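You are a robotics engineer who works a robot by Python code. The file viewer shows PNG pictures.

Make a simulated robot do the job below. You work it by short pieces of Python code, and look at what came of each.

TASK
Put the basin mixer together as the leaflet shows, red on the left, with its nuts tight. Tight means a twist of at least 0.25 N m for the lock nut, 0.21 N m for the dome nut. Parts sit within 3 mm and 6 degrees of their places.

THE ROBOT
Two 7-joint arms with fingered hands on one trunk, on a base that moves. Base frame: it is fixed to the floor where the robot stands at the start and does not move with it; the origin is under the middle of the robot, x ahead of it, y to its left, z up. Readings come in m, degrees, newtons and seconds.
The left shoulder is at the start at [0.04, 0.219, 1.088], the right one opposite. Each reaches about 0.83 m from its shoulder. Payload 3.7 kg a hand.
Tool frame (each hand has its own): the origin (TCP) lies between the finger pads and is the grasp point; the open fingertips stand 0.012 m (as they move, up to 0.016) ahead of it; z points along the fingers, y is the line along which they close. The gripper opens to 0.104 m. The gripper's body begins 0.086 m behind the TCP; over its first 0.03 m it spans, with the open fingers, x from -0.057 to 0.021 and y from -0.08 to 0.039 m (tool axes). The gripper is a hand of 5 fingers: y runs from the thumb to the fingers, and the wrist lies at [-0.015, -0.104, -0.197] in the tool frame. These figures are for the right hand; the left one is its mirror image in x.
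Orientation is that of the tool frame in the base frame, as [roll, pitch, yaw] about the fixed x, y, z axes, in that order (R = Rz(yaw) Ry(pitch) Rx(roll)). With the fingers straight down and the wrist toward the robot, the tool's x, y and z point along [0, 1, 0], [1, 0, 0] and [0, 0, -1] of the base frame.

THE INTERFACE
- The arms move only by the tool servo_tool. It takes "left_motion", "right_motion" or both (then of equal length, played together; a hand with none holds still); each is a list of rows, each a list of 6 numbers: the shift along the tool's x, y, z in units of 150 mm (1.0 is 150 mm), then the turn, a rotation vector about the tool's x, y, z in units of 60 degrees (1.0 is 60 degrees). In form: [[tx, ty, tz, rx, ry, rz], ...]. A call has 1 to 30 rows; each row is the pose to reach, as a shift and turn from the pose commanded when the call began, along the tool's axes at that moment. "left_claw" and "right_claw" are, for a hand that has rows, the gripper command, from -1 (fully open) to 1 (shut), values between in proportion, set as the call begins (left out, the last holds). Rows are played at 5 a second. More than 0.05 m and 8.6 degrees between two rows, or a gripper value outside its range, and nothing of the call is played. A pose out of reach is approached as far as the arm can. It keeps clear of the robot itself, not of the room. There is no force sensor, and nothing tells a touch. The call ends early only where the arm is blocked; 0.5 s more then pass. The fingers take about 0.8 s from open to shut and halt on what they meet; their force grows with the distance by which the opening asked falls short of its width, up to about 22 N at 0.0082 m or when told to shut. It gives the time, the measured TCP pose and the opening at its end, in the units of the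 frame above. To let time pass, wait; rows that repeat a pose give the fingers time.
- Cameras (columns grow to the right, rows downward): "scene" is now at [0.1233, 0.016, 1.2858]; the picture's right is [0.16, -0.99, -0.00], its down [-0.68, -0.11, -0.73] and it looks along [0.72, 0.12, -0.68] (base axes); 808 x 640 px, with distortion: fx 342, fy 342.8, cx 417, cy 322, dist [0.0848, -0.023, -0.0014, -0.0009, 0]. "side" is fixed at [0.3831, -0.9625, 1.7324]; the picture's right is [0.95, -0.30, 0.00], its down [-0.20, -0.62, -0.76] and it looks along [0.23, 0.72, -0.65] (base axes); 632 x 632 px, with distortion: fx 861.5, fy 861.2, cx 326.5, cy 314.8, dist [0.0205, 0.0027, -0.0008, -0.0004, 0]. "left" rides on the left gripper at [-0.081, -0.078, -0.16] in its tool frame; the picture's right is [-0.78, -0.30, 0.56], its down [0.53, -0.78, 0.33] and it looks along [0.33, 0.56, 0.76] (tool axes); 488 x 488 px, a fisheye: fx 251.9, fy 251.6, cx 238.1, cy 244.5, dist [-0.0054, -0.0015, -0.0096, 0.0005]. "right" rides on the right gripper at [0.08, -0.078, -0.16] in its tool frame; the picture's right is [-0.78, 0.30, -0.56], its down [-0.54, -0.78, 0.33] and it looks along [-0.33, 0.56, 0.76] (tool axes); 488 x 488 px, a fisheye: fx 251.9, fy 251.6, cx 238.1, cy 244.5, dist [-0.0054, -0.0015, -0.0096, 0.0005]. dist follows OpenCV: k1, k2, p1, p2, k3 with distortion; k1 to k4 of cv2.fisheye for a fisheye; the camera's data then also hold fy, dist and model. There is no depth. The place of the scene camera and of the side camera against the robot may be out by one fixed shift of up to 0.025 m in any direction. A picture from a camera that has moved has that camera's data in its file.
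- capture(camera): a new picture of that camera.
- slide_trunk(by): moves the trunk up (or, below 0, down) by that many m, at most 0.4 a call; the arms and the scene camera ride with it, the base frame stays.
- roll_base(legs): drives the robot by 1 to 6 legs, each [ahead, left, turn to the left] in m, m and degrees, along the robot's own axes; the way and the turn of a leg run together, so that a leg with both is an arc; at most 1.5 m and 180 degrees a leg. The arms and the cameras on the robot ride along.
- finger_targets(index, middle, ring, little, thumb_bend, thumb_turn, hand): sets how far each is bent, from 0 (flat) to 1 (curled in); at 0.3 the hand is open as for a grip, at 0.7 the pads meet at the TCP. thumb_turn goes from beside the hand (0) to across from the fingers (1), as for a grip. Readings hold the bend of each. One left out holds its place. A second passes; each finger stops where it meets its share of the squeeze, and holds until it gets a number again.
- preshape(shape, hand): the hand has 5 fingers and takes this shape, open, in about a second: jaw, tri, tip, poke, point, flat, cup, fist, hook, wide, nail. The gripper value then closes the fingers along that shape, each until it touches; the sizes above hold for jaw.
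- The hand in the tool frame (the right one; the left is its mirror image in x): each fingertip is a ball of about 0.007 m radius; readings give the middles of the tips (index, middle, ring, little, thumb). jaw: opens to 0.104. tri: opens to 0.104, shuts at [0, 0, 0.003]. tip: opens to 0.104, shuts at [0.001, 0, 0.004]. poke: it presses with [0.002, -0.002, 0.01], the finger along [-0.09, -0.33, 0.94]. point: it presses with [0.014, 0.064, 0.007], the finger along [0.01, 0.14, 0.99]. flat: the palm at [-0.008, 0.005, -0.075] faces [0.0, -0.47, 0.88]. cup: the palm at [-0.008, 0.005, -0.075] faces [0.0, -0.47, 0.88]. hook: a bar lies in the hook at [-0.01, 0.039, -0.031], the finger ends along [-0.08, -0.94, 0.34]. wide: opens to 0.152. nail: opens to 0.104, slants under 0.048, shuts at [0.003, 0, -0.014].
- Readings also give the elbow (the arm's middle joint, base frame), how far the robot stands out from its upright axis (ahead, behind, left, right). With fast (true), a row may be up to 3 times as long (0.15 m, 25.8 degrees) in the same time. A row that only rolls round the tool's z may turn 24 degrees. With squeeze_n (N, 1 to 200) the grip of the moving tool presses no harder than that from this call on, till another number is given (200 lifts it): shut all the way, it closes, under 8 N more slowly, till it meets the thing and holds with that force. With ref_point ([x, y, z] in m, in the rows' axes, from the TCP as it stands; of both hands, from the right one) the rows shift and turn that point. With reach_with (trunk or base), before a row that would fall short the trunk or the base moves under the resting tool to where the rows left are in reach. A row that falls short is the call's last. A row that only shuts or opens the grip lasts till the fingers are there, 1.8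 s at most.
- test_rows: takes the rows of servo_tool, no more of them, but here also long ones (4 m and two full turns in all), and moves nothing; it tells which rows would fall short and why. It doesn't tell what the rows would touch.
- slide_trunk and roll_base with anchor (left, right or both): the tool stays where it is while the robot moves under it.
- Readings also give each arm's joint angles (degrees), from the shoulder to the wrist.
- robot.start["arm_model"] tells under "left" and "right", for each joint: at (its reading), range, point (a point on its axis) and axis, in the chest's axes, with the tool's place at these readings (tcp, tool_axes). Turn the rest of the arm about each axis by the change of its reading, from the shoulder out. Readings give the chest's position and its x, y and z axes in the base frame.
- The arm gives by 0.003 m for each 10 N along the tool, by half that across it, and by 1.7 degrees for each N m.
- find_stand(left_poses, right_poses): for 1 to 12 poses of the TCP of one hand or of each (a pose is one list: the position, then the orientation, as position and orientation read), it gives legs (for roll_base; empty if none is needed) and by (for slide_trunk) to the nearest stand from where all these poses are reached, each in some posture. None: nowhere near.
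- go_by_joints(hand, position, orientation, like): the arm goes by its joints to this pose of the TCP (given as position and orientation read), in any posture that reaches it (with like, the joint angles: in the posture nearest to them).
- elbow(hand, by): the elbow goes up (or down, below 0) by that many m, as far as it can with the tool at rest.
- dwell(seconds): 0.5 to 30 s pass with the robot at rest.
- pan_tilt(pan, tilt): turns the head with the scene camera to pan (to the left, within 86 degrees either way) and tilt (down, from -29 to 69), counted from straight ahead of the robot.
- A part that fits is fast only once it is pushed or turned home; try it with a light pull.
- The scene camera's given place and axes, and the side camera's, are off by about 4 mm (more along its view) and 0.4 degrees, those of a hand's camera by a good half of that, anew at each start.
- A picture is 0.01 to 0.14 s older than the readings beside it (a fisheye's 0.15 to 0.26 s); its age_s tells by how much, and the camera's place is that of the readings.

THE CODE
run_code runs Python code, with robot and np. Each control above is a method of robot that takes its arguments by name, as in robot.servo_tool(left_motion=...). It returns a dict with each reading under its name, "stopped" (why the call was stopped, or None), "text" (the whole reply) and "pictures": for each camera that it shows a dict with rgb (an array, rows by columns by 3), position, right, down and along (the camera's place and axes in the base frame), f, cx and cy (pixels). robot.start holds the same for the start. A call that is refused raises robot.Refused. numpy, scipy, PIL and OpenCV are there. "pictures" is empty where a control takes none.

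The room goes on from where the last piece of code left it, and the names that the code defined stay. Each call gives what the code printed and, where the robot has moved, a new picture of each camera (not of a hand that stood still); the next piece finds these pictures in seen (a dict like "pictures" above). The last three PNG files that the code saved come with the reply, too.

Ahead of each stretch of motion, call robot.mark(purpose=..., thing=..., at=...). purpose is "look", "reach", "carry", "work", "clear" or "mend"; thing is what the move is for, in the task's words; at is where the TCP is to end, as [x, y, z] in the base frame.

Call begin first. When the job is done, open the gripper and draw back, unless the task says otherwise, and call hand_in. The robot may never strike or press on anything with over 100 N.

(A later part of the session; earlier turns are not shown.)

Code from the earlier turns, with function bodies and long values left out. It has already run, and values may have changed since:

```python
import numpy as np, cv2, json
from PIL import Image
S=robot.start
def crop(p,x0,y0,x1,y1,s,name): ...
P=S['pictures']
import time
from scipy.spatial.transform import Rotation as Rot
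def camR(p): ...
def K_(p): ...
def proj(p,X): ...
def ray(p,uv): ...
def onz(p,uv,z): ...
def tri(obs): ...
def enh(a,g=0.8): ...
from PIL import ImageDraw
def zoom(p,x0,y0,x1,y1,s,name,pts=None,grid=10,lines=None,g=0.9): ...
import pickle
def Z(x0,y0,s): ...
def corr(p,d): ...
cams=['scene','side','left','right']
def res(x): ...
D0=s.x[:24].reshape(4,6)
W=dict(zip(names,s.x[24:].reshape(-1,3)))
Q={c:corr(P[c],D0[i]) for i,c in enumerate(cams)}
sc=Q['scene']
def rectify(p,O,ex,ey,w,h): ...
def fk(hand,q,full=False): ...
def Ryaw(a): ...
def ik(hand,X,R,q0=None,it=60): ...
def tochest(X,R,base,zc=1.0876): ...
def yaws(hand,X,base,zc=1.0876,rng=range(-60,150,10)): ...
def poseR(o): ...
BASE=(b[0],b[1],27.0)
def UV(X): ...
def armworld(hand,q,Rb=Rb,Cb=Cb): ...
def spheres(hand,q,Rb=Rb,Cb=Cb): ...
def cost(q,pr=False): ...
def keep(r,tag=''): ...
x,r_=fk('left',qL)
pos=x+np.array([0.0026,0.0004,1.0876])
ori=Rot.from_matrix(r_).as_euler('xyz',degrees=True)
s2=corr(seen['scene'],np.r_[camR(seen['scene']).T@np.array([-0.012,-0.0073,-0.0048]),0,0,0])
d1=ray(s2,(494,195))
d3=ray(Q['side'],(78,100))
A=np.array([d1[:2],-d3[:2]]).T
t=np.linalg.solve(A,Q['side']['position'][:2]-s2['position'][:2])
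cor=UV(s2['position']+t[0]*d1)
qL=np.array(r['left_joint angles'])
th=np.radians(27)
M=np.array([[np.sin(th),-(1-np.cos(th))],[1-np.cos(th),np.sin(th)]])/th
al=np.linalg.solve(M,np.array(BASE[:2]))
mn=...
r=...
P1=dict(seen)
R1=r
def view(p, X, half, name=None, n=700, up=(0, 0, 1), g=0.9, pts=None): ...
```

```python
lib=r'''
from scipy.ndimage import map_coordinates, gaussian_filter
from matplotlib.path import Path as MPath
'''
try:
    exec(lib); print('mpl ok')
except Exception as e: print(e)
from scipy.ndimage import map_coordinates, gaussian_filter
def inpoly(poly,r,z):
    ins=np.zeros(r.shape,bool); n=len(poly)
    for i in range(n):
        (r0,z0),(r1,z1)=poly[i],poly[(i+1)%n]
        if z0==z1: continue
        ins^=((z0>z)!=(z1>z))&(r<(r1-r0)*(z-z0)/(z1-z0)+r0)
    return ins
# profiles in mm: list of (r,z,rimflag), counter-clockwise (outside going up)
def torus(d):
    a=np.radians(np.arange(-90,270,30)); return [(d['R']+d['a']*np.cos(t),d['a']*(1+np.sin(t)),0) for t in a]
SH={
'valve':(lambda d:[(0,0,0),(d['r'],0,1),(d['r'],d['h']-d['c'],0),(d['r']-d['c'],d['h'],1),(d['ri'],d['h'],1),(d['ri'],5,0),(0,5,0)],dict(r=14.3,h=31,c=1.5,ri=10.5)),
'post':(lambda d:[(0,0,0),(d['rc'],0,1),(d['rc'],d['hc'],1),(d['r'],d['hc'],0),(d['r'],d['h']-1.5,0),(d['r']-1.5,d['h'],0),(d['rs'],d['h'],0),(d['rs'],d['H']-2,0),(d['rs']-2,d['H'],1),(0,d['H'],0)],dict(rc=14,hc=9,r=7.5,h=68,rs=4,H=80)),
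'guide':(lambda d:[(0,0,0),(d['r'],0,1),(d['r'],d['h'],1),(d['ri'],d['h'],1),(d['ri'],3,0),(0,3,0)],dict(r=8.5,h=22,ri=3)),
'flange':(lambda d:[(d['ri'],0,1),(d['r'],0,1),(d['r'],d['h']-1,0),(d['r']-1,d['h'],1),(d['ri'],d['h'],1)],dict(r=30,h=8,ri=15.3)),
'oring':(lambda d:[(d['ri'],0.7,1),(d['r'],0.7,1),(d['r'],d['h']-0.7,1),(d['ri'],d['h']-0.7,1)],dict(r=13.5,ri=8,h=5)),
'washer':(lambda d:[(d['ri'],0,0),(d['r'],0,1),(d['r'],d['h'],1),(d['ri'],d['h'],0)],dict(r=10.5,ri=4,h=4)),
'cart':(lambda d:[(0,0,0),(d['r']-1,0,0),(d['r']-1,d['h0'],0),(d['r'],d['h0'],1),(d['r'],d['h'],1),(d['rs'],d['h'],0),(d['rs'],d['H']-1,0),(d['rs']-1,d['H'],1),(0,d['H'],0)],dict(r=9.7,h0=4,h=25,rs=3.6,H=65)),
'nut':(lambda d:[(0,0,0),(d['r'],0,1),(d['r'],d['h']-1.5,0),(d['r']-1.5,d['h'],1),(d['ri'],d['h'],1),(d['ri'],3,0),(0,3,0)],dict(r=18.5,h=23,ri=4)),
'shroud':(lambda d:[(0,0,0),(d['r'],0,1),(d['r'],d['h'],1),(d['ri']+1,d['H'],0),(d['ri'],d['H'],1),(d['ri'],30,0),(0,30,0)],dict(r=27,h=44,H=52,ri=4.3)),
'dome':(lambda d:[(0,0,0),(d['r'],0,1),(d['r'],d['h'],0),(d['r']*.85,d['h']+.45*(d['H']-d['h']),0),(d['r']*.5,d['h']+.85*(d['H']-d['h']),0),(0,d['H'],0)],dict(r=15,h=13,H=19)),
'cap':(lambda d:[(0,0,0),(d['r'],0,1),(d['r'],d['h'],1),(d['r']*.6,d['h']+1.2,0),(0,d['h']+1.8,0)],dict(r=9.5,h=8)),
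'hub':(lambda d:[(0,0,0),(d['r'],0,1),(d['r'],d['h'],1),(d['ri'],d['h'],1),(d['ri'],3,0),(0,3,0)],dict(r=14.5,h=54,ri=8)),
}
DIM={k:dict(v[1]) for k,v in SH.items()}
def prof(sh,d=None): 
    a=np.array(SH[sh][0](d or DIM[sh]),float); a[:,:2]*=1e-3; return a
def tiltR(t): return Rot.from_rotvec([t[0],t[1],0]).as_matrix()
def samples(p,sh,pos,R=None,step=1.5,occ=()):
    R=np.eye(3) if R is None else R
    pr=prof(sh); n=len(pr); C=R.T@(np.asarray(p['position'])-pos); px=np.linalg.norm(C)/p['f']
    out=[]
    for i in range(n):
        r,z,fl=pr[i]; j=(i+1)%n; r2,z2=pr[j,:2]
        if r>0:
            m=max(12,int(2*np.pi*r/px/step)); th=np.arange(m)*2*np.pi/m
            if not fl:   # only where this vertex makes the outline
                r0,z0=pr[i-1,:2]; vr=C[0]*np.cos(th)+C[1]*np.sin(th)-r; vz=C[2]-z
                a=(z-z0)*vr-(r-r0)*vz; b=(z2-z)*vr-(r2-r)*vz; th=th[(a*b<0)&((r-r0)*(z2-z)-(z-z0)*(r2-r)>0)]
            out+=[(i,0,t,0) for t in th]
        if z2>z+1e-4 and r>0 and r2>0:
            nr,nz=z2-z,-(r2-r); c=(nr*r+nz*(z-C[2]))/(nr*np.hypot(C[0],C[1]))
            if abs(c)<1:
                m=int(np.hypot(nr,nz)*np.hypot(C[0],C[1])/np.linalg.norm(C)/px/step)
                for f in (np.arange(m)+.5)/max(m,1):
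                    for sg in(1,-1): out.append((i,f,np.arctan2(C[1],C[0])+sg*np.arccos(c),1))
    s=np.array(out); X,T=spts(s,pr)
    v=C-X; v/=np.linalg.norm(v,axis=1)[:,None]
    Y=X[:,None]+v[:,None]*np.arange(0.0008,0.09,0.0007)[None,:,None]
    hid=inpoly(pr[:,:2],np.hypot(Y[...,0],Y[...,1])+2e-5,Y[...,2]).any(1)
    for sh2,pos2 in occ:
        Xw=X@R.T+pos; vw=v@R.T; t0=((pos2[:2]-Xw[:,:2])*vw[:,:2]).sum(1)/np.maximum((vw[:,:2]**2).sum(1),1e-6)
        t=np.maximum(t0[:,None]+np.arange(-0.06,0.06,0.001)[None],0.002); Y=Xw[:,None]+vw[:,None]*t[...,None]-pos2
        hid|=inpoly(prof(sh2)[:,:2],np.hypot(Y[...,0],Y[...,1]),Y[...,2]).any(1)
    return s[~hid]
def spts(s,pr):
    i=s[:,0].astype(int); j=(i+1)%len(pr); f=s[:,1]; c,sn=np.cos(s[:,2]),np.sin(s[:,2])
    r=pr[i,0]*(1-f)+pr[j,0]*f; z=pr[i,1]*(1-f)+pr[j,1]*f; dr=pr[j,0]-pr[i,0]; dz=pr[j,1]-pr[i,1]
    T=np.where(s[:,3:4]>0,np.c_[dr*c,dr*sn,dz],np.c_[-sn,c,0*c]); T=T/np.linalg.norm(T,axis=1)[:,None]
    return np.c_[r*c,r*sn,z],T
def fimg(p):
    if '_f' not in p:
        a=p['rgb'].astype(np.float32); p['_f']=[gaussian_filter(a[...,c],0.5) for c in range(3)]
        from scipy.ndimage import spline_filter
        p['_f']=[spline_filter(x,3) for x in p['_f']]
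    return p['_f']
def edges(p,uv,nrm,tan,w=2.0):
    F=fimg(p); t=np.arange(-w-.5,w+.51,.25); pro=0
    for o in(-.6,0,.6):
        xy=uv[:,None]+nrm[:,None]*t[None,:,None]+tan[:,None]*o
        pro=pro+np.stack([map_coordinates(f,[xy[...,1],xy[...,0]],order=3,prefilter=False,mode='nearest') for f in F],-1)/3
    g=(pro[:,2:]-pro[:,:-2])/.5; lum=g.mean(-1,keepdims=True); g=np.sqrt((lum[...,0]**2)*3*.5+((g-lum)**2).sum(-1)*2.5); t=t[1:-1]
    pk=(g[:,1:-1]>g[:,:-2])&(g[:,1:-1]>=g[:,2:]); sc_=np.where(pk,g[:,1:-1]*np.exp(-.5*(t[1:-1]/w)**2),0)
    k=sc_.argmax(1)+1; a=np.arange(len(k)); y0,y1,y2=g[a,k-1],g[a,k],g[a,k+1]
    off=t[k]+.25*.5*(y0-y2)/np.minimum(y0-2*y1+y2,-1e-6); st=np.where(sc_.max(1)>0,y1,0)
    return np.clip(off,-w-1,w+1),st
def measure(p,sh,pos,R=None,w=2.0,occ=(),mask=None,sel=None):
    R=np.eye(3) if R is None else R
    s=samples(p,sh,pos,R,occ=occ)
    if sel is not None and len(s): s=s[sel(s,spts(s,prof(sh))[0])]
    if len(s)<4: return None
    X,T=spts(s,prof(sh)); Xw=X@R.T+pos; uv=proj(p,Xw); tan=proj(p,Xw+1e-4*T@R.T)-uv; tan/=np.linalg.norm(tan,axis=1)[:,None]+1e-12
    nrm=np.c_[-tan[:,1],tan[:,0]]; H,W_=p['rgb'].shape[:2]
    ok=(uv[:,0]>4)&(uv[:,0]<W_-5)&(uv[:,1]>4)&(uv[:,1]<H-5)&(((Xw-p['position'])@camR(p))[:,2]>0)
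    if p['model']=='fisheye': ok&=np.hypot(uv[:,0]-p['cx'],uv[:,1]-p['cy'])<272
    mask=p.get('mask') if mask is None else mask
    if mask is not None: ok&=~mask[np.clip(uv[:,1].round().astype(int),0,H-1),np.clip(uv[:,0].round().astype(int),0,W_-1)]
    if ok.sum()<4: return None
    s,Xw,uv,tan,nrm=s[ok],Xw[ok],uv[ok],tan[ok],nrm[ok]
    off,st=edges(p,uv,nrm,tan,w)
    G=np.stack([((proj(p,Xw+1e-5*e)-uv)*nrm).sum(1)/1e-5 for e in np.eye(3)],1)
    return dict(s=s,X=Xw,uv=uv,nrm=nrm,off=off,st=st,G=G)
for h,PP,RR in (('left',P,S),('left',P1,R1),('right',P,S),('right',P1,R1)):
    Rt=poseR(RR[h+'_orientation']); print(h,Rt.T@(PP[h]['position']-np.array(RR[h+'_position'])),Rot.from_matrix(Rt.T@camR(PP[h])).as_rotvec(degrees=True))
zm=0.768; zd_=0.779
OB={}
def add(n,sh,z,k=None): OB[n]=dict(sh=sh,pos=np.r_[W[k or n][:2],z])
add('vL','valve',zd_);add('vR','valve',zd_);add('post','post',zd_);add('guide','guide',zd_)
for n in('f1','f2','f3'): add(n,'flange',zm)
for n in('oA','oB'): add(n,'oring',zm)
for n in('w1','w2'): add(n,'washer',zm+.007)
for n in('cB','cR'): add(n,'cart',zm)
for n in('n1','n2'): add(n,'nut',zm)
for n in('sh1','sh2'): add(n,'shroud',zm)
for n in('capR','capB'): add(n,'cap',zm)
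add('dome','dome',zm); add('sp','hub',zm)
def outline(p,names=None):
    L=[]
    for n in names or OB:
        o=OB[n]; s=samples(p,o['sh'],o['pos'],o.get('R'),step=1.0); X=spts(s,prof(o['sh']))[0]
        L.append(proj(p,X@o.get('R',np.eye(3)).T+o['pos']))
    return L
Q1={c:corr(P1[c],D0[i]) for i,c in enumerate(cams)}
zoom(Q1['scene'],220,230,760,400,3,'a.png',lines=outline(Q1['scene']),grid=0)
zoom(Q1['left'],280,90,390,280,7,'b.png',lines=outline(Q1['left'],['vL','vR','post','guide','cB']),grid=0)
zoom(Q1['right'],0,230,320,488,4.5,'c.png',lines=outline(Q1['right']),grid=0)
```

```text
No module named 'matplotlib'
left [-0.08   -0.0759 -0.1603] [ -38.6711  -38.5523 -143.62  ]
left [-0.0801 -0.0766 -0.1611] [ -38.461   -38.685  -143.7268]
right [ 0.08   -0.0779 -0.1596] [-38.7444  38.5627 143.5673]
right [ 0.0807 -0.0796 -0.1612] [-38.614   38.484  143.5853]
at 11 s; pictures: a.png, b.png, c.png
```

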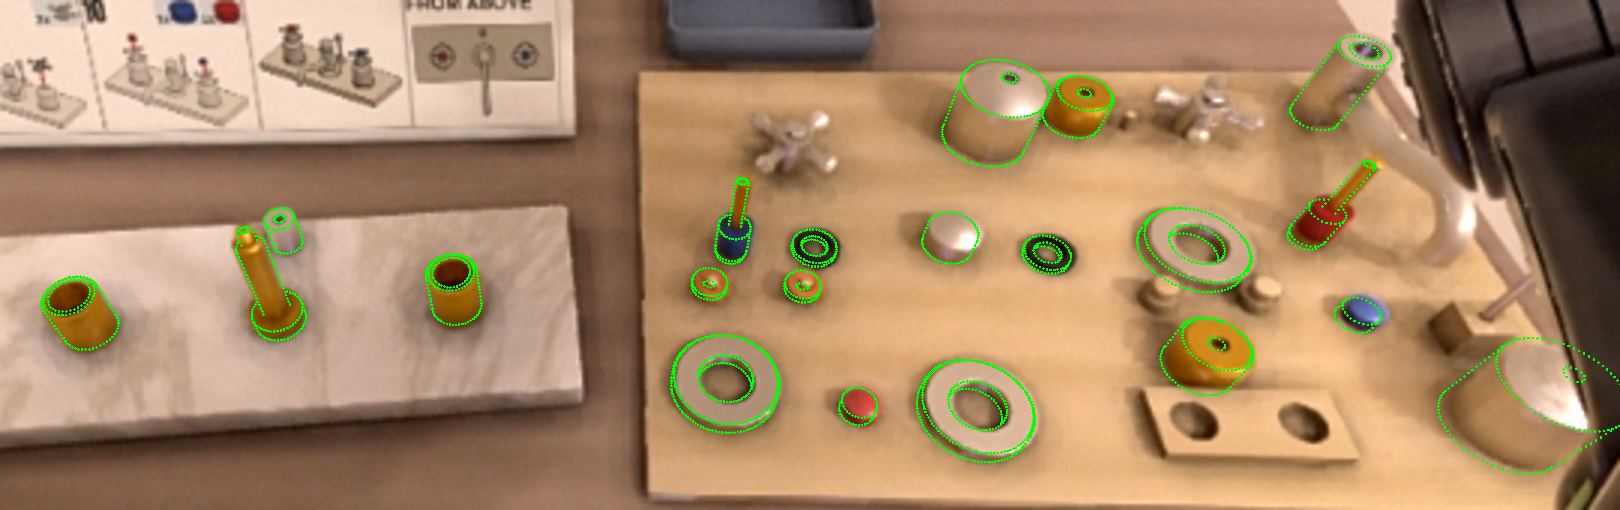

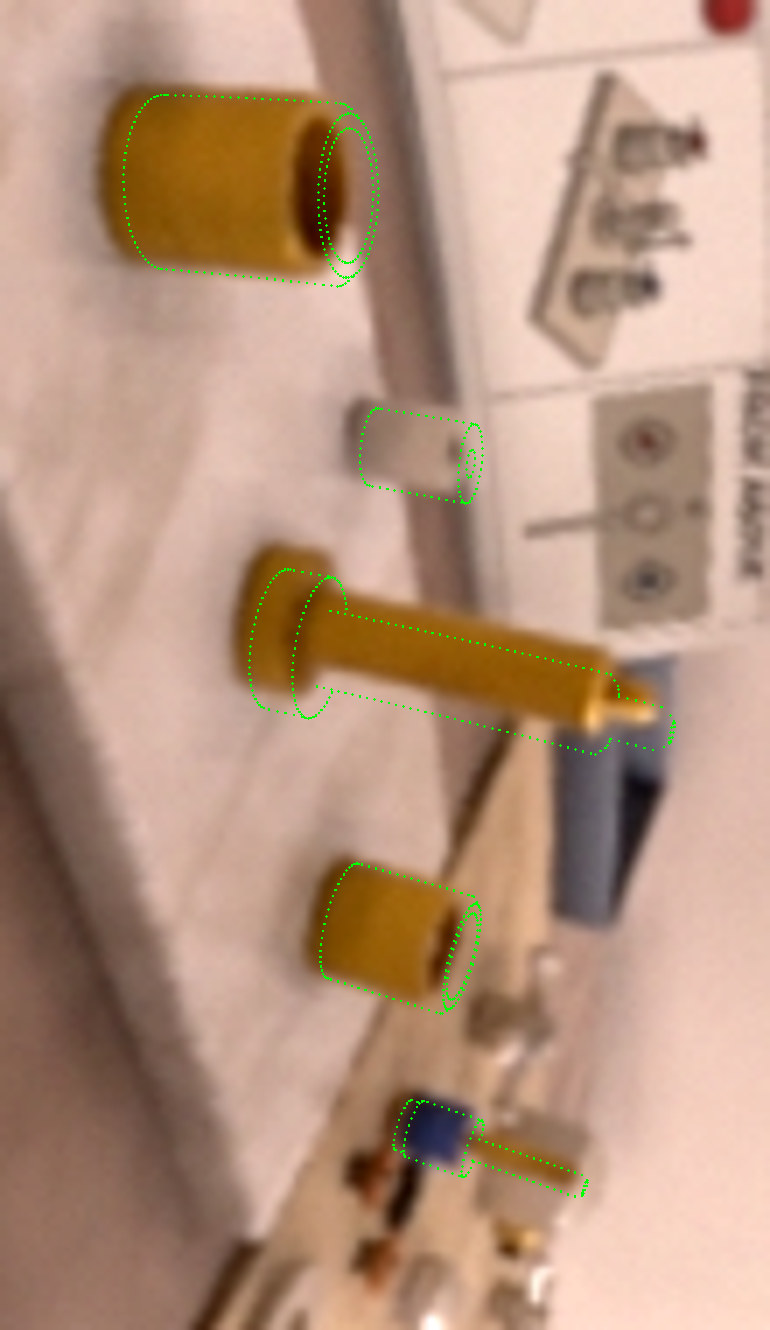

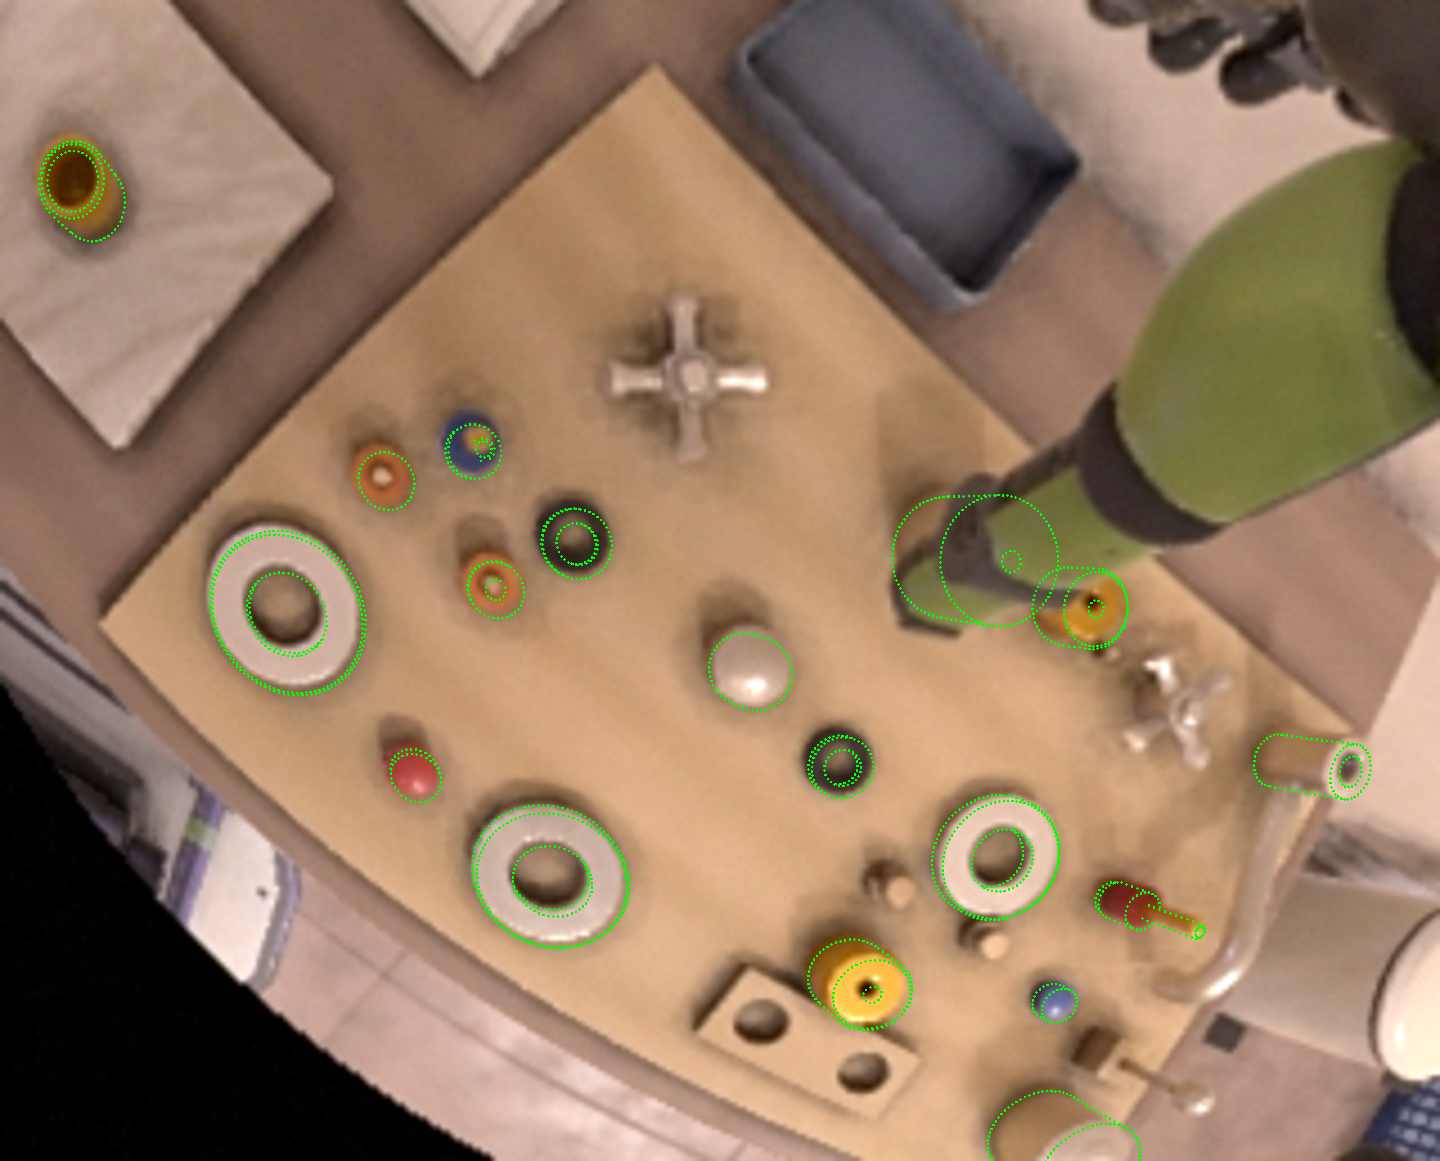

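```python
def handmask(p,thr=None):
    a=cv2.GaussianBlur(p['rgb'].astype(np.float32),(0,0),0.8); R_,G_,B_=a[...,0],a[...,1],a[...,2]
    green=(G_>R_*0.96)&(G_>B_*1.25)
    dark=(a.max(-1)<(thr or 72))&(R_<B_*1.45+4)
    m=(green|dark).astype(np.uint8); m=cv2.morphologyEx(m,cv2.MORPH_CLOSE,np.ones((3,3),np.uint8))
    n,lab,st,_=cv2.connectedComponentsWithStats(m); big=np.isin(lab,[i for i in range(1,n) if st[i,4]>1500])
    return cv2.dilate(big.astype(np.uint8),cv2.getStructuringElement(cv2.MORPH_ELLIPSE,(7,7)))>0
IM=[]; MOUNT={}; PRI={}
def addim(p,cam,objs=None,sig=(0.0007,0.1),d=None):
    p['mask']=handmask(p); fimg(p)
    IM.append(dict(p=p,cam=cam,d=np.zeros(6) if d is None else d,objs=list(objs or OB),sig=sig)); return IM[-1]
def cam_of(im): return corr(im['p'],MOUNT[im['cam']]+im['d'])
MOUNT=dict(scene0=D0[0].copy(),scene1=D0[0].copy(),side=D0[1].copy(),left=D0[2].copy(),right=D0[3].copy())
PRI=dict(scene0=(.015,.3),scene1=(.015,.3),side=(.015,.3),left=(.0015,.15),right=(.0015,.15))
ZG=dict(mat=0.768,deck=0.777)
for n,o in OB.items(): o['zg']='deck' if n in('vL','vR','post','guide') else (None if n in('w1','w2') else 'mat')
for n,o in OB.items():
    if o['zg']: o['pos'][2]=ZG[o['zg']]
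OB['post']['pos'][:2]=(OB['vL']['pos'][:2]+OB['vR']['pos'][:2])/2
addim(P['scene'],'scene0');addim(P['side'],'side',sig=(1e-5,.001));addim(P['left'],'left');addim(P['right'],'right')
addim(P1['scene'],'scene1');addim(P1['side'],'side',sig=(1e-5,.001));addim(P1['left'],'left',['vL','vR','post','guide','cB','f1','sh1']);addim(P1['right'],'right')
IM[6]['d'][:3]=camR(P1['left']).T@np.array([0,0,0.0015])
DIM0={k:dict(v) for k,v in DIM.items()}
def BA(ims,ws=(2.5,2,1.5),dims=True,free=None,mounts=True,sigpx=0.35,verbose=True):
    for w in ws:
        idx={}; pri=[]; 
        def P_(key,cur=0,sig=None):
            if key not in idx: idx[key]=len(idx); pri.append((cur,sig))
            return idx[key]
        rows=[]
        for ii,im in enumerate(ims):
            q=cam_of(im); Rc=camR(q)
            for n in im['objs']:
                o=OB[n]; 
                dd=o['pos']-q['position']; dn=np.linalg.norm(dd)
                if dd@Rc[:,2]<0.3*dn: continue
                occ=[(OB[k]['sh'],OB[k]['pos']) for k in im['objs'] if k!=n and np.linalg.norm(np.cross(OB[k]['pos']+[0,0,.02]-q['position'],dd/dn))<0.08 and np.linalg.norm(OB[k]['pos']-o['pos'])<0.25]
                m=measure(q,o['sh'],o['pos'],o.get('R'),w=w,occ=occ)
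                if m is None: continue
                G=m['G']; cols={}
                Gc=G@Rc; Xc=(m['X']-q['position'])@Rc; Jc=np.c_[-Gc,-np.cross(Xc,Gc)]
                for k in range(6):
                    s_=PRI[im['cam']]; 
                    if mounts: cols[P_(('m',im['cam'],k),MOUNT[im['cam']][k],s_[0] if k<3 else np.radians(s_[1]))]=Jc[:,k]
                    cols[P_(('i',ii,k),im['d'][k],im['sig'][0] if k<3 else np.radians(im['sig'][1]))]=Jc[:,k]
                if free is None or n in free:
                    for k in range(2): cols[P_(('o',n,k),0,0.003)]=G[:,k]
                    if not o.get('zg'): cols[P_(('o',n,2),0,0.003)]=G[:,2]
                if o.get('zg') and free is None: cols[P_(('z',o['zg']),0,0.003)]=G[:,2]
                if dims and (dims is True or o['sh'] in dims):
                    X0=spts(m['s'],prof(o['sh']))[0]
                    for k in DIM[o['sh']]:
                        d=dict(DIM[o['sh']]); d[k]+=0.01
                        cols[P_(('d',o['sh'],k),DIM[o['sh']][k]-DIM0[o['sh']][k],2.0)]=((spts(m['s'],prof(o['sh'],d))[0]-X0)*G).sum(1)/0.01
                wt=np.clip(m['st']/12,0,1)**2*(m['st']>3)/sigpx**2/4
                rows.append((cols,m['off'],wt,ii,n))
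        N=len(idx); x=np.zeros(N)
        for it in range(5):
            H=np.diag([1/s_**2 for c,s_ in pri]); g=np.array([-c/s_**2 for c,s_ in pri]); rr=[]
            for cols,off,wt,ii,n in rows:
                I=list(cols); J=np.stack(list(cols.values()),1); e=off-J@x[I]; ww=wt/(1+(e/max(0.4,w*0.5/(it+1)))**2)
                H[np.ix_(I,I)]+=J.T@(J*ww[:,None]); g[I]+=J.T@(ww*off); rr+=list(e[wt>0])
            x=np.linalg.solve(H,g)
        sd=np.sqrt(np.diag(np.linalg.inv(H)))
        for key,i in idx.items():
            if key[0]=='m': MOUNT[key[1]][key[2]]+=x[i]
            elif key[0]=='i': ims[key[1]]['d'][key[2]]+=x[i]
            elif key[0]=='o': OB[key[1]]['pos'][key[2]]+=x[i]
            elif key[0]=='z': ZG[key[1]]+=x[i]
            elif key[0]=='d': DIM[key[1]][key[2]]+=x[i]
        for o in OB.values():
            if o.get('zg'): o['pos'][2]=ZG[o['zg']]
        if verbose: print('w',w,'n',len(rr),'mad px',np.median(np.abs(rr)).round(3))
    return {k:sd[i] for k,i in idx.items()}
def report(names=None):
    for c,d in MOUNT.items(): print(c,(d[:3]*1e3).round(1),np.degrees(d[3:]).round(2))
    for i,im in enumerate(IM): print(' im',i,im['cam'],(im['d'][:3]*1e3).round(1),np.degrees(im['d'][3:]).round(2))
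    print(ZG)
    for n in names or OB: print(n,OB[n]['pos'])
    for k,d in DIM.items(): print(k,{a:round(float(b),1) for a,b in d.items()})
t=time.time(); BA(IM,ws=(3,3,2.5),dims=False); sd=BA(IM,ws=(2,1.5,1.5,1.2)); print(time.time()-t); report()
zoom(cam_of(IM[4]),220,230,760,400,3,'a.png',lines=outline(cam_of(IM[4])),grid=0)
zoom(cam_of(IM[6]),280,90,390,280,7,'b.png',lines=outline(cam_of(IM[6]),['vL','vR','post','guide','cB']),grid=0)
zoom(cam_of(IM[7]),0,230,320,488,4.5,'c.png',lines=outline(cam_of(IM[7])),grid=0)
```

```text
w 3 n 12046 mad px 0.405
w 3 n 11935 mad px 0.392
w 2.5 n 11863 mad px 0.371
w 2 n 11730 mad px 0.223
w 1.5 n 11677 mad px 0.204
w 1.5 n 11704 mad px 0.204
w 1.2 n 11401 mad px 0.194
20.494484901428223
scene0 [ 4.1 15.5 -7.6] [-0.17  0.35  0.26]
scene1 [ 3.8 13.7 -4.3] [-0.19  0.33  0.27]
side [-5.4 17.1 -9.9] [ 0.13  0.07 -0.18]
left [ 1.2  0.4 -0.5] [-0.22 -0.03 -0.08]
right [2.1 1.  0.3] [ 0.06 -0.   -0.1 ]
 im 0 scene0 [ 0.  0. -0.] [-0.02  0.04  0.03]
 im 1 side [ 0. -0. -0.] [-0.  0. -0.]
 im 2 left [0.2 0.  0.6] [-0.06 -0.01 -0.09]
 im 3 right [-0.  -0.3  0.2] [-0.02 -0.01 -0.  ]
 im 4 scene1 [ 0.  0. -0.] [-0.02  0.04  0.03]
 im 5 side [-0.  0.  0.] [ 0. -0.  0.]
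 im 6 left [ 0.1  0.  -0.8] [-0.03 -0.    0.05]
 im 7 right [ 0.5  0.5 -0.2] [ 0.05  0.01 -0.04]
{'mat': np.float64(0.7648345852400317), 'deck': np.float64(0.776648411877682)}
vL [0.5785 0.3783 0.7766]
vR [0.6368 0.1813 0.7766]
post [0.6075 0.2797 0.7766]
guide [0.6615 0.2957 0.7766]
f1 [0.6214 0.0199 0.7648]
f2 [ 0.6335 -0.1175  0.7648]
f3 [ 0.7776 -0.2482  0.7648]
oA [ 0.7326 -0.0222  0.7648]
oB [ 0.7568 -0.1618  0.7648]
w1 [0.6844 0.0374 0.776 ]
w2 [ 0.6948 -0.0171  0.7762]
cB [0.7197 0.0287 0.7648]
cR [ 0.8034 -0.3147  0.7648]
n1 [ 0.8864 -0.1852  0.7648]
n2 [ 0.6909 -0.2392  0.7648]
sh1 [ 0.856  -0.1274  0.7648]
sh2 [ 0.6836 -0.3858  0.7648]
capR [ 0.6213 -0.0544  0.7648]
capB [ 0.7442 -0.3294  0.7648]
dome [ 0.7544 -0.1031  0.7648]
sp [ 0.9203 -0.3424  0.7648]
valve {'r': 14.6, 'h': 30.8, 'c': 3.4, 'ri': 11.1}
post {'rc': 14.6, 'hc': 10.1, 'r': 7.5, 'h': 70.3, 'rs': 3.6, 'H': 79.7}
guide {'r': 9.1, 'h': 22.3, 'ri': 3.0}
flange {'r': 30.0, 'h': 7.7, 'ri': 15.2}
oring {'r': 15.0, 'ri': 7.2, 'h': 3.1}
washer {'r': 10.6, 'ri': 2.0, 'h': 1.2}
cart {'r': 10.5, 'h0': 6.9, 'h': 25.9, 'rs': 4.0, 'H': 65.4}
nut {'r': 18.1, 'h': 22.0, 'ri': 3.8}
shroud {'r': 25.5, 'h': 41.1, 'H': 50.9, 'ri': 4.2}
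dome {'r': 16.4, 'h': 13.1, 'H': 20.5}
cap {'r': 9.6, 'h': 8.8}
hub {'r': 16.4, 'h': 53.1, 'ri': 8.0}
at 11 s; pictures: a.png, b.png, c.png
```

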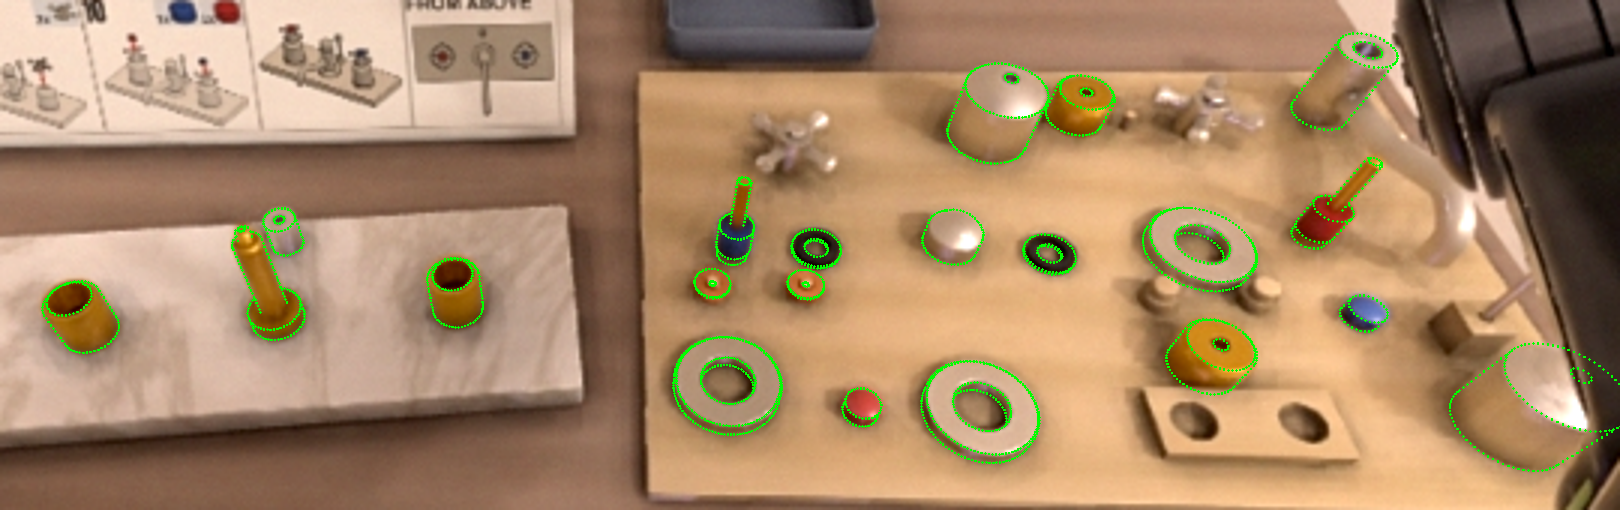

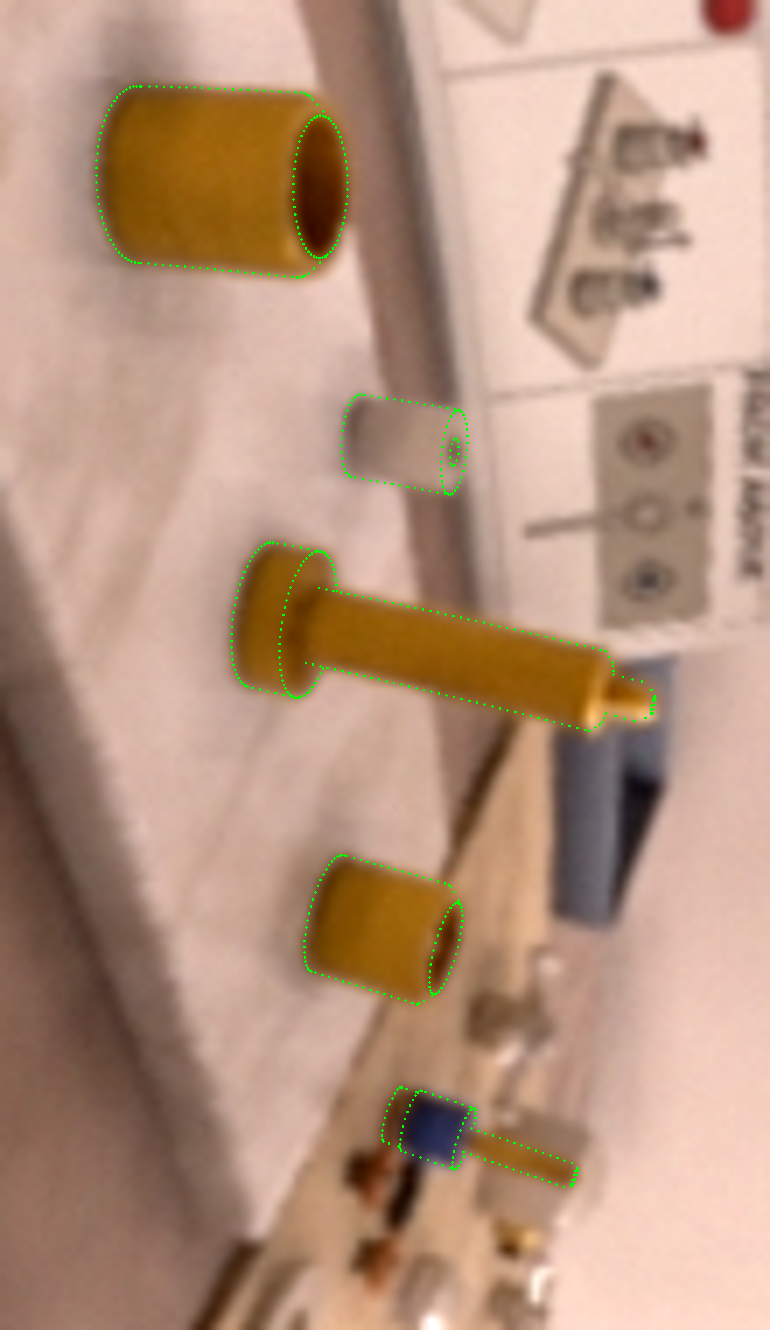

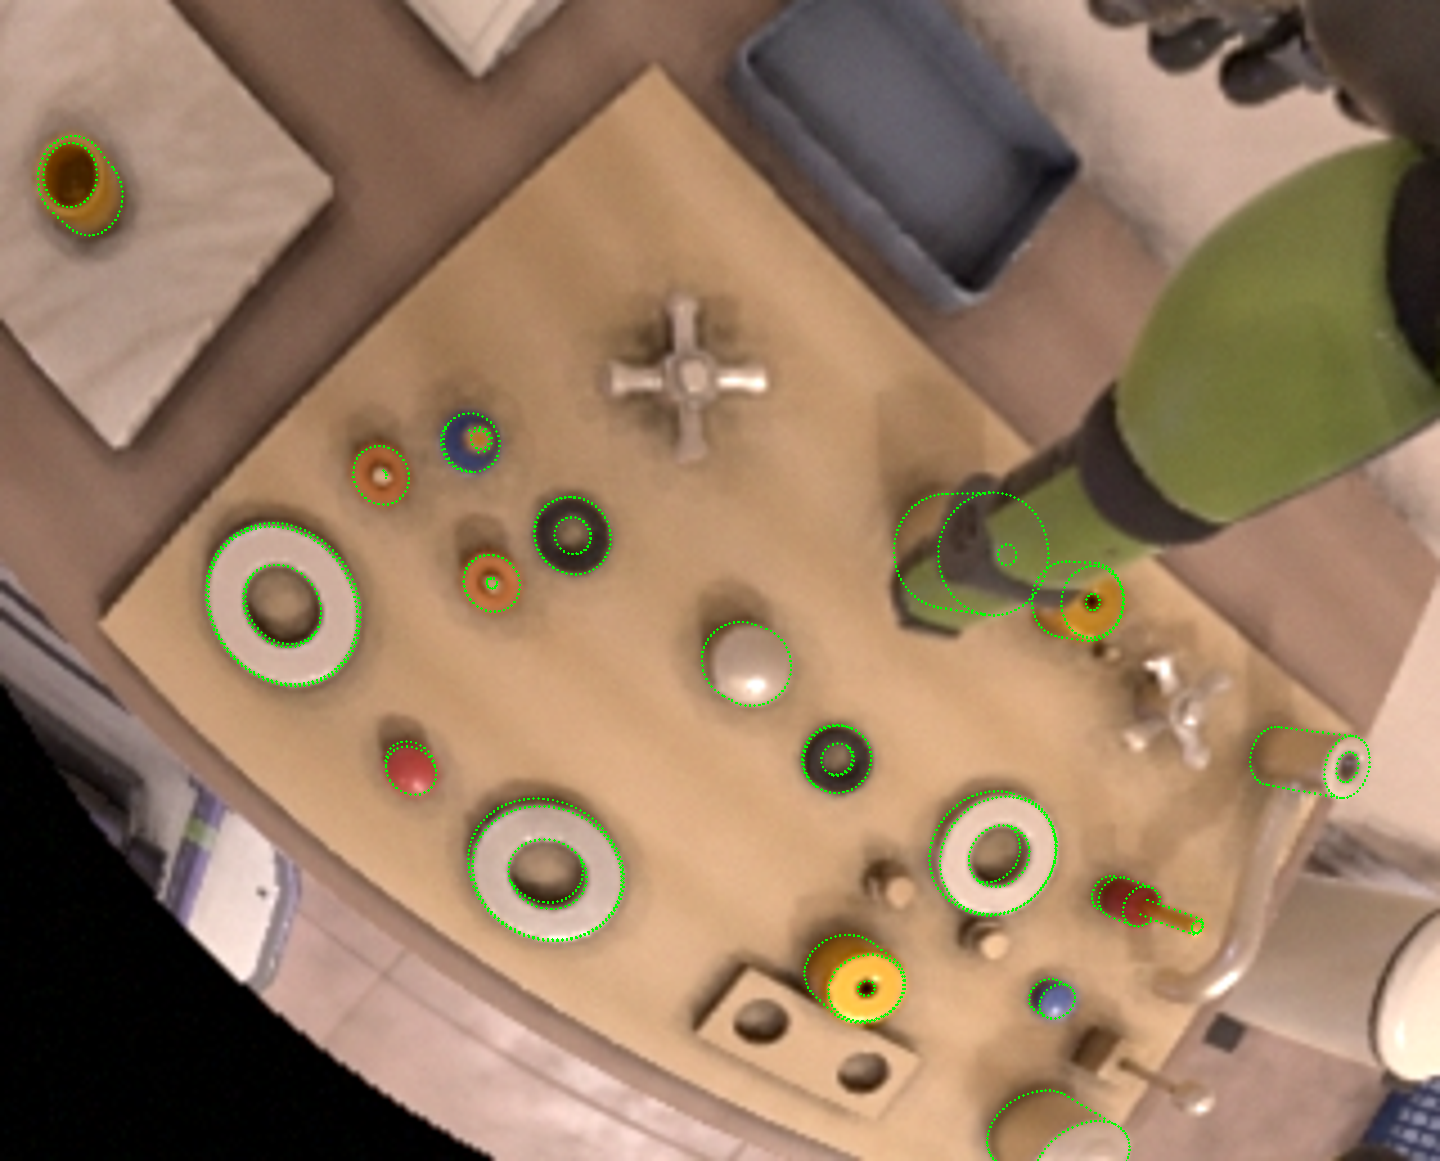

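```python
from scipy.spatial.transform import Slerp
CMD=[np.array(R1['right_position']),poseR(R1['right_orientation'])]
LAST=[R1]
def plan(wps,v=0.04,acc=0.014,blend=0.04,wrot=7.0,start=None,vend=None):
    s0=start or CMD
    Ps=[np.array(s0[0],float)]+[np.array(w[0],float) for w in wps]; Rs=[s0[1]]+[w[1] for w in wps]
    R0=Rs[0]; V=np.array([np.r_[p,Rot.from_matrix(R_@R0.T).as_rotvec()*0.04/np.radians(wrot)] for p,R_ in zip(Ps,Rs)])
    pts=[V[0]]
    for i in range(1,len(V)-1):
        a,b=V[i-1]-V[i],V[i+1]-V[i]; la,lb=np.linalg.norm(a),np.linalg.norm(b)
        if min(la,lb)<1e-6: continue
        d1=min(blend,la*.5); d2=min(blend,lb*.5); A=V[i]+a/la*d1; B=V[i]+b/lb*d2
        pts+=[(1-t)**2*A+2*t*(1-t)*V[i]+t*t*B for t in np.linspace(0,1,12)]
    pts=np.array(pts+[V[-1]]); d=np.diff(pts,axis=0)
    seg=np.maximum(np.linalg.norm(d[:,:3],axis=1),np.linalg.norm(d[:,3:],axis=1))+1e-9; s=np.r_[0,np.cumsum(seg)]; L=s[-1]
    for n in range(1,200):
        k=np.arange(n); st=np.minimum(v,np.minimum(acc*(k+.7),(vend or acc)*(n-1-k+.6)))
        if st.sum()>=L: break
    ss=np.cumsum(st)*L/st.sum(); Y=np.stack([np.interp(ss,s,pts[:,j]) for j in range(6)],1)
    return [(y[:3],Rot.from_rotvec(y[3:]*np.radians(wrot)/0.04).as_matrix()@R0) for y in Y]
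def torows(path): return [np.r_[CMD[1].T@(p-CMD[0])/0.15,Rot.from_matrix(CMD[1].T@R_).as_rotvec(degrees=True)/60].tolist() for p,R_ in path]
def state(r):
    e=np.array(r['right_position'])-CMD[0]; er=Rot.from_matrix(poseR(r['right_orientation'])@CMD[1].T).as_rotvec(degrees=True)
    print('t',r['time_s'],'pos',r['right_position'],'read-cmd mm',(e*1e3).round(1),'deg',er.round(2),'w',r['right_grip_width'],'q',r['right_joint angles'],'elb',r['right_elbow'])
    print('  tips',(np.array(r['right_fingertips'])*1e3).round(1).tolist(),'bend',r['right_bend'])
def play(path,claw=None,sq=None,tag='',quiet=False):
    for i in range(0,len(path),30):
        ch=path[i:i+30]; kw=dict(right_motion=torows(ch))
        if claw is not None and i==0: kw['right_claw']=float(claw)
        if sq is not None and i==0: kw['squeeze_n']=float(sq)
        r=robot.servo_tool(**kw); CMD[0],CMD[1]=np.array(ch[-1][0]),ch[-1][1]; r['cmd']=(CMD[0].copy(),CMD[1].copy()); keep(r,tag); LAST[0]=r
        if r['stopped']: print(r['text']); state(r); raise RuntimeError('stopped: '+str(r['stopped']))
    if not quiet: state(r)
    return r
def move(wps,claw=None,sq=None,tag='',quiet=False,**k): return play(plan(wps,**k),claw,sq,tag,quiet)
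def test(wps,**k):
    path=plan(wps,**k); n=len(path); path=path if n<=30 else [path[int(i)] for i in np.linspace(0,n-1,30)]
    r=robot.test_rows(right_motion=torows(path)); print(n,'rows:',r['text'] if isinstance(r,dict) else r); return r
def cl(w): return 1-2*w/0.104
def V3(x,y,z): return np.array([x,y,z],float)
UP=V3(0,0,1)
Ry=Ryaw(70); tgt=OB['f1']['pos']+Ry@V3(0.0025,0,0)+UP*0.05
test([(tgt+UP*0.06,Ry),(tgt,Ry)])
robot.mark(purpose='reach',thing='first flange',at=(tgt-UP*0.035).tolist())
r=keep(robot.preshape(shape='tri',hand='right')); state(r)
r=move([(tgt+UP*0.06,Ry),(tgt,Ry)],claw=cl(0.076),tag='f1hover'); print(r['pictures'].keys()); print(r['text'])
```

```text
11 rows: every row is in reach
right fingertips at the last pose, as now bent (base frame): [[0.632, 0.077, 0.814], [0.648, 0.072, 0.813], [0.664, 0.066, 0.817], [0.677, 0.059, 0.836], [0.597, -0.035, 0.815]]
t 11.5 pos [0.7925, 0.0029, 1.0527] read-cmd mm [-1.7 -0.7  2.4] deg [ 0.05 -0.09  0.  ] w 0.1022 q [71.3, 41.2, -27.9, 103.1, 53.6, -112.3, 32.2] elb [0.6476, -0.2352, 1.0272]
  tips [[8.1, 57.8, 3.3], [-8.7, 58.8, 4.1], [-23.5, -7.5, -53.4], [-37.6, -8.6, -57.0], [-0.4, -58.8, 1.8]] bend [0.31, 0.3, 0.94, 0.93, 0.3, 0.97]
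t 14.2 pos [0.6164, 0.02, 0.8175] read-cmd mm [-2.7 -0.7  2.7] deg [-0.03 -0.09 -0.3 ] w 0.0768 q [28.5, 61.3, -36.6, 135.1, 58.6, -68.5, 16.1] elb [0.553, -0.3642, 0.9502]
  tips [[9.8, 44.9, 3.5], [-9.1, 44.6, 4.2], [-24.7, -6.9, -54.0], [-37.2, -7.6, -62.3], [-0.3, -46.2, 3.2]] bend [0.41, 0.41, 0.95, 0.96, 0.4, 0.99]
dict_keys([])
time_s: 14.2
left_position: [0.4002, 0.3013, 0.8117]
left_orientation: [-84.1, 38.6, -147.5]
left_grip_width: 0.1036
left_shape: jaw
left_bend: [0.3, 0.3, 0.3, 0.3, 0.3, 0.97]
left_fingertips: [[-0.0061, 0.0572, 0.0028], [0.0112, 0.0595, 0.0039], [0.0277, 0.0602, 0.0006], [0.0424, 0.0564, -0.0193], [-0.0003, -0.0591, 0.002]]
left_joint angles: [-35.8, 69.8, -3.1, 124.5, 129.6, -26.0, 47.8]
left_elbow: [-0.035, 0.465, 0.9863]
right_position: [0.6164, 0.02, 0.8175]
right_orientation: [180.0, 0.1, 159.7]
right_grip_width: 0.0768
right_shape: tri
right_bend: [0.41, 0.41, 0.95, 0.96, 0.4, 0.99]
right_fingertips: [[0.0098, 0.0449, 0.0035], [-0.0091, 0.0446, 0.0042], [-0.0247, -0.0069, -0.054], [-0.0372, -0.0076, -0.0623], [-0.0003, -0.0462, 0.0032]]
right_joint angles: [28.5, 61.3, -36.6, 135.1, 58.6, -68.5, 16.1]
right_elbow: [0.553, -0.3642, 0.9502]
right joints allow a turn about the tool's z of: [60.0, -210.0]
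trunk travel left (down, up): [-0.324, 0.148]
robot x, y, heading: [0.2091, 0.0116, 27.1]
stands out: [0.431, 0.389, 0.593, 0.567]
chest position: [0.2084, 0.0103, 1.0852]
chest axes: [[0.8898, 0.4563, 0.0002], [-0.4563, 0.8898, -0.0003], [-0.0003, 0.0002, 1.0]]
head pan, tilt: [-15.0, 52.1]
at 14 s; pictures: scene, right, side
```

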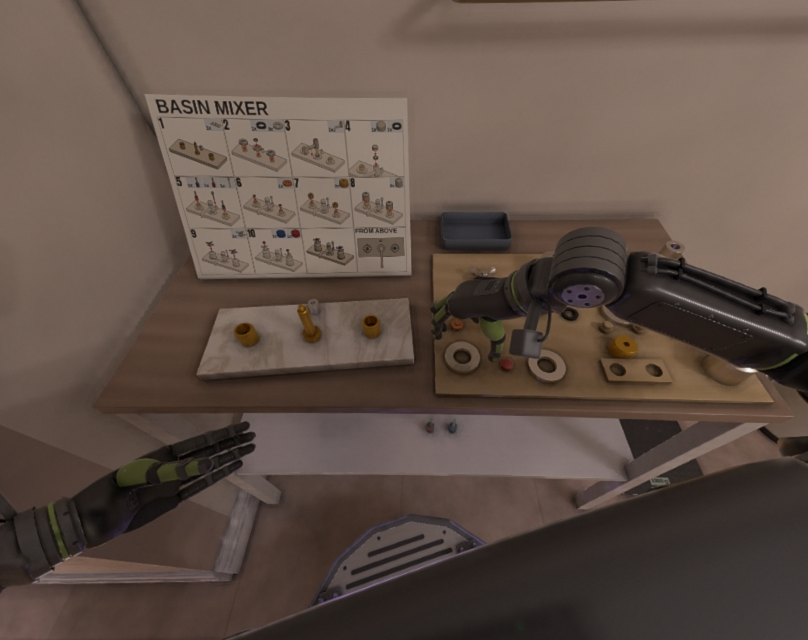

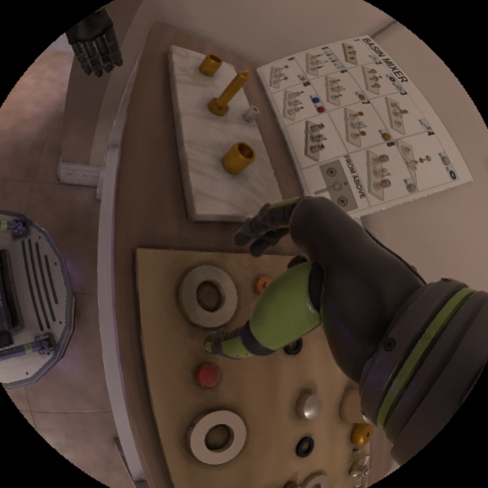

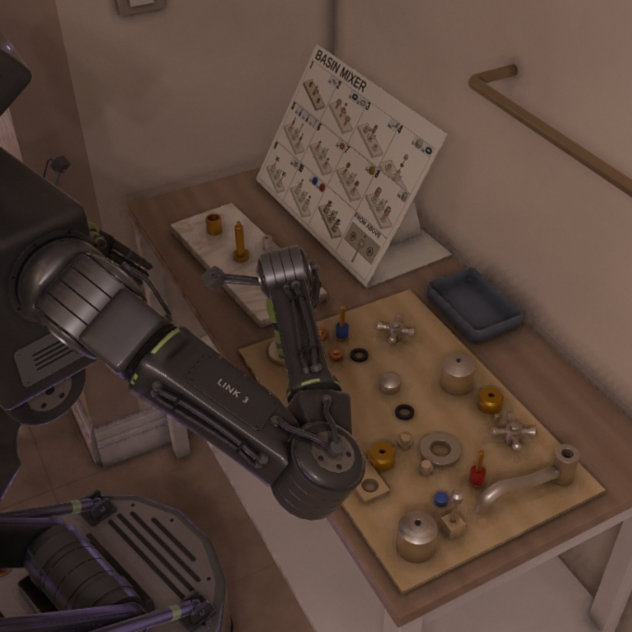

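```python
c=robot.capture(camera='left'); print(c.keys() if isinstance(c,dict) else c); print(c.get('text'))
pl=c['pictures']['left']; print({k:v for k,v in pl.items() if k!='rgb'})
print({k:v for k,v in P1['left'].items() if k in('position','along','right')})
pr_=seen['right']
for PP,RR in ((pr_,r),):
    Rt=poseR(RR['right_orientation']); print(Rt.T@(PP['position']-np.array(RR['right_position'])),Rot.from_matrix(Rt.T@camR(PP)).as_rotvec(degrees=True))
im=addim(pr_,'right'); im['cmd']=r['cmd']; im['rd']=r
BA([im],ws=(3,2,1.5),dims=False,free=[],mounts=False); print(im['d'])
sd=BA(IM,ws=(1.5,1.2)); report()
q=cam_of(im)
zoom(q,160,190,330,400,6,'a.png',lines=outline(q,['f1','capR','w1']),grid=0)
zoom(q,160,30,290,200,7,'b.png',lines=outline(q,['vL','vR','post','guide']),grid=0)
```

```text
dict_keys(['stopped', 'text', 'taken', 'pictures'])
taken
{'position': array([0.3319, 0.4554, 0.9084]), 'right': array([ 0.6085, -0.2309,  0.7592]), 'down': array([-0.6392, -0.7097,  0.2964]), 'along': array([ 0.4703, -0.6657, -0.5794]), 'f': 251.9, 'cx': 238.1, 'cy': 244.5, 'fy': 251.6, 'dist': array([-0.0054, -0.0015, -0.0096,  0.0005]), 'model': 'fisheye', 'age_s': 0.193}
{'position': array([0.3319, 0.4567, 0.9082]), 'right': array([ 0.6091, -0.2307,  0.7588]), 'along': array([ 0.4689, -0.6669, -0.5791])}
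[ 0.0812 -0.08   -0.1593] [-38.6844  38.4823 143.556 ]
w 3 n 1643 mad px 0.302
w 2 n 1642 mad px 0.251
w 1.5 n 1614 mad px 0.244
[-0.0002  0.0031  0.0007  0.0015  0.0012 -0.0006]
w 1.5 n 13315 mad px 0.205
w 1.2 n 12975 mad px 0.197
scene0 [ 3.3 15.5 -7.8] [-0.18  0.38  0.27]
scene1 [ 3.1 13.9 -4.6] [-0.21  0.36  0.29]
side [-6.8 17.  -8.2] [ 0.14  0.08 -0.17]
left [ 1.2  0.9 -0.8] [-0.22 -0.02 -0.06]
right [ 1.4  2.3 -0.2] [ 0.11  0.04 -0.07]
 im 0 scene0 [ 0.  0. -0.] [-0.02  0.04  0.03]
 im 1 side [ 0. -0. -0.] [ 0.  0. -0.]
 im 2 left [0.2 0.1 0.6] [-0.05 -0.   -0.08]
 im 3 right [-0.  -0.7  0.1] [-0.03 -0.05  0.02]
 im 4 scene1 [ 0.  0. -0.] [-0.02  0.04  0.03]
 im 5 side [-0.  0.  0.] [-0. -0.  0.]
 im 6 left [ 0.1  0.1 -0.8] [-0.05 -0.01  0.06]
 im 7 right [ 0.4 -0.  -0.7] [ 0.03  0.   -0.01]
 im 8 right [-0.1  1.2  0.6] [ 0.05  0.06 -0.05]
{'mat': np.float64(0.7656238897201636), 'deck': np.float64(0.7772750828641853)}
vL [0.5776 0.3781 0.7773]
vR [0.6357 0.1814 0.7773]
post [0.6065 0.2797 0.7773]
guide [0.6604 0.2956 0.7773]
f1 [0.6205 0.0202 0.7656]
f2 [ 0.6324 -0.117   0.7656]
f3 [ 0.7762 -0.2476  0.7656]
oA [ 0.7313 -0.0219  0.7656]
oB [ 0.7554 -0.1614  0.7656]
w1 [0.6832 0.0376 0.7766]
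w2 [ 0.6936 -0.0168  0.7769]
cB [0.7185 0.0289 0.7656]
cR [ 0.8019 -0.3141  0.7656]
n1 [ 0.8848 -0.1848  0.7656]
n2 [ 0.6896 -0.2387  0.7656]
sh1 [ 0.8544 -0.1271  0.7656]
sh2 [ 0.6822 -0.385   0.7656]
capR [ 0.6202 -0.0541  0.7656]
capB [ 0.7427 -0.3287  0.7656]
dome [ 0.7529 -0.1029  0.7656]
sp [ 0.9185 -0.3417  0.7656]
valve {'r': 14.6, 'h': 30.7, 'c': 3.5, 'ri': 11.1}
post {'rc': 14.6, 'hc': 10.1, 'r': 7.5, 'h': 69.9, 'rs': 3.5, 'H': 79.6}
guide {'r': 9.0, 'h': 22.4, 'ri': 3.0}
flange {'r': 30.0, 'h': 7.6, 'ri': 15.3}
oring {'r': 15.0, 'ri': 7.1, 'h': 3.2}
washer {'r': 10.6, 'ri': 1.9, 'h': 1.1}
cart {'r': 10.5, 'h0': 6.8, 'h': 25.8, 'rs': 4.0, 'H': 65.2}
nut {'r': 18.1, 'h': 21.9, 'ri': 3.8}
shroud {'r': 25.5, 'h': 40.9, 'H': 50.7, 'ri': 4.2}
dome {'r': 16.3, 'h': 13.1, 'H': 20.8}
cap {'r': 9.6, 'h': 8.7}
hub {'r': 16.4, 'h': 53.0, 'ri': 7.9}
at 14 s; pictures: a.png, b.png
```

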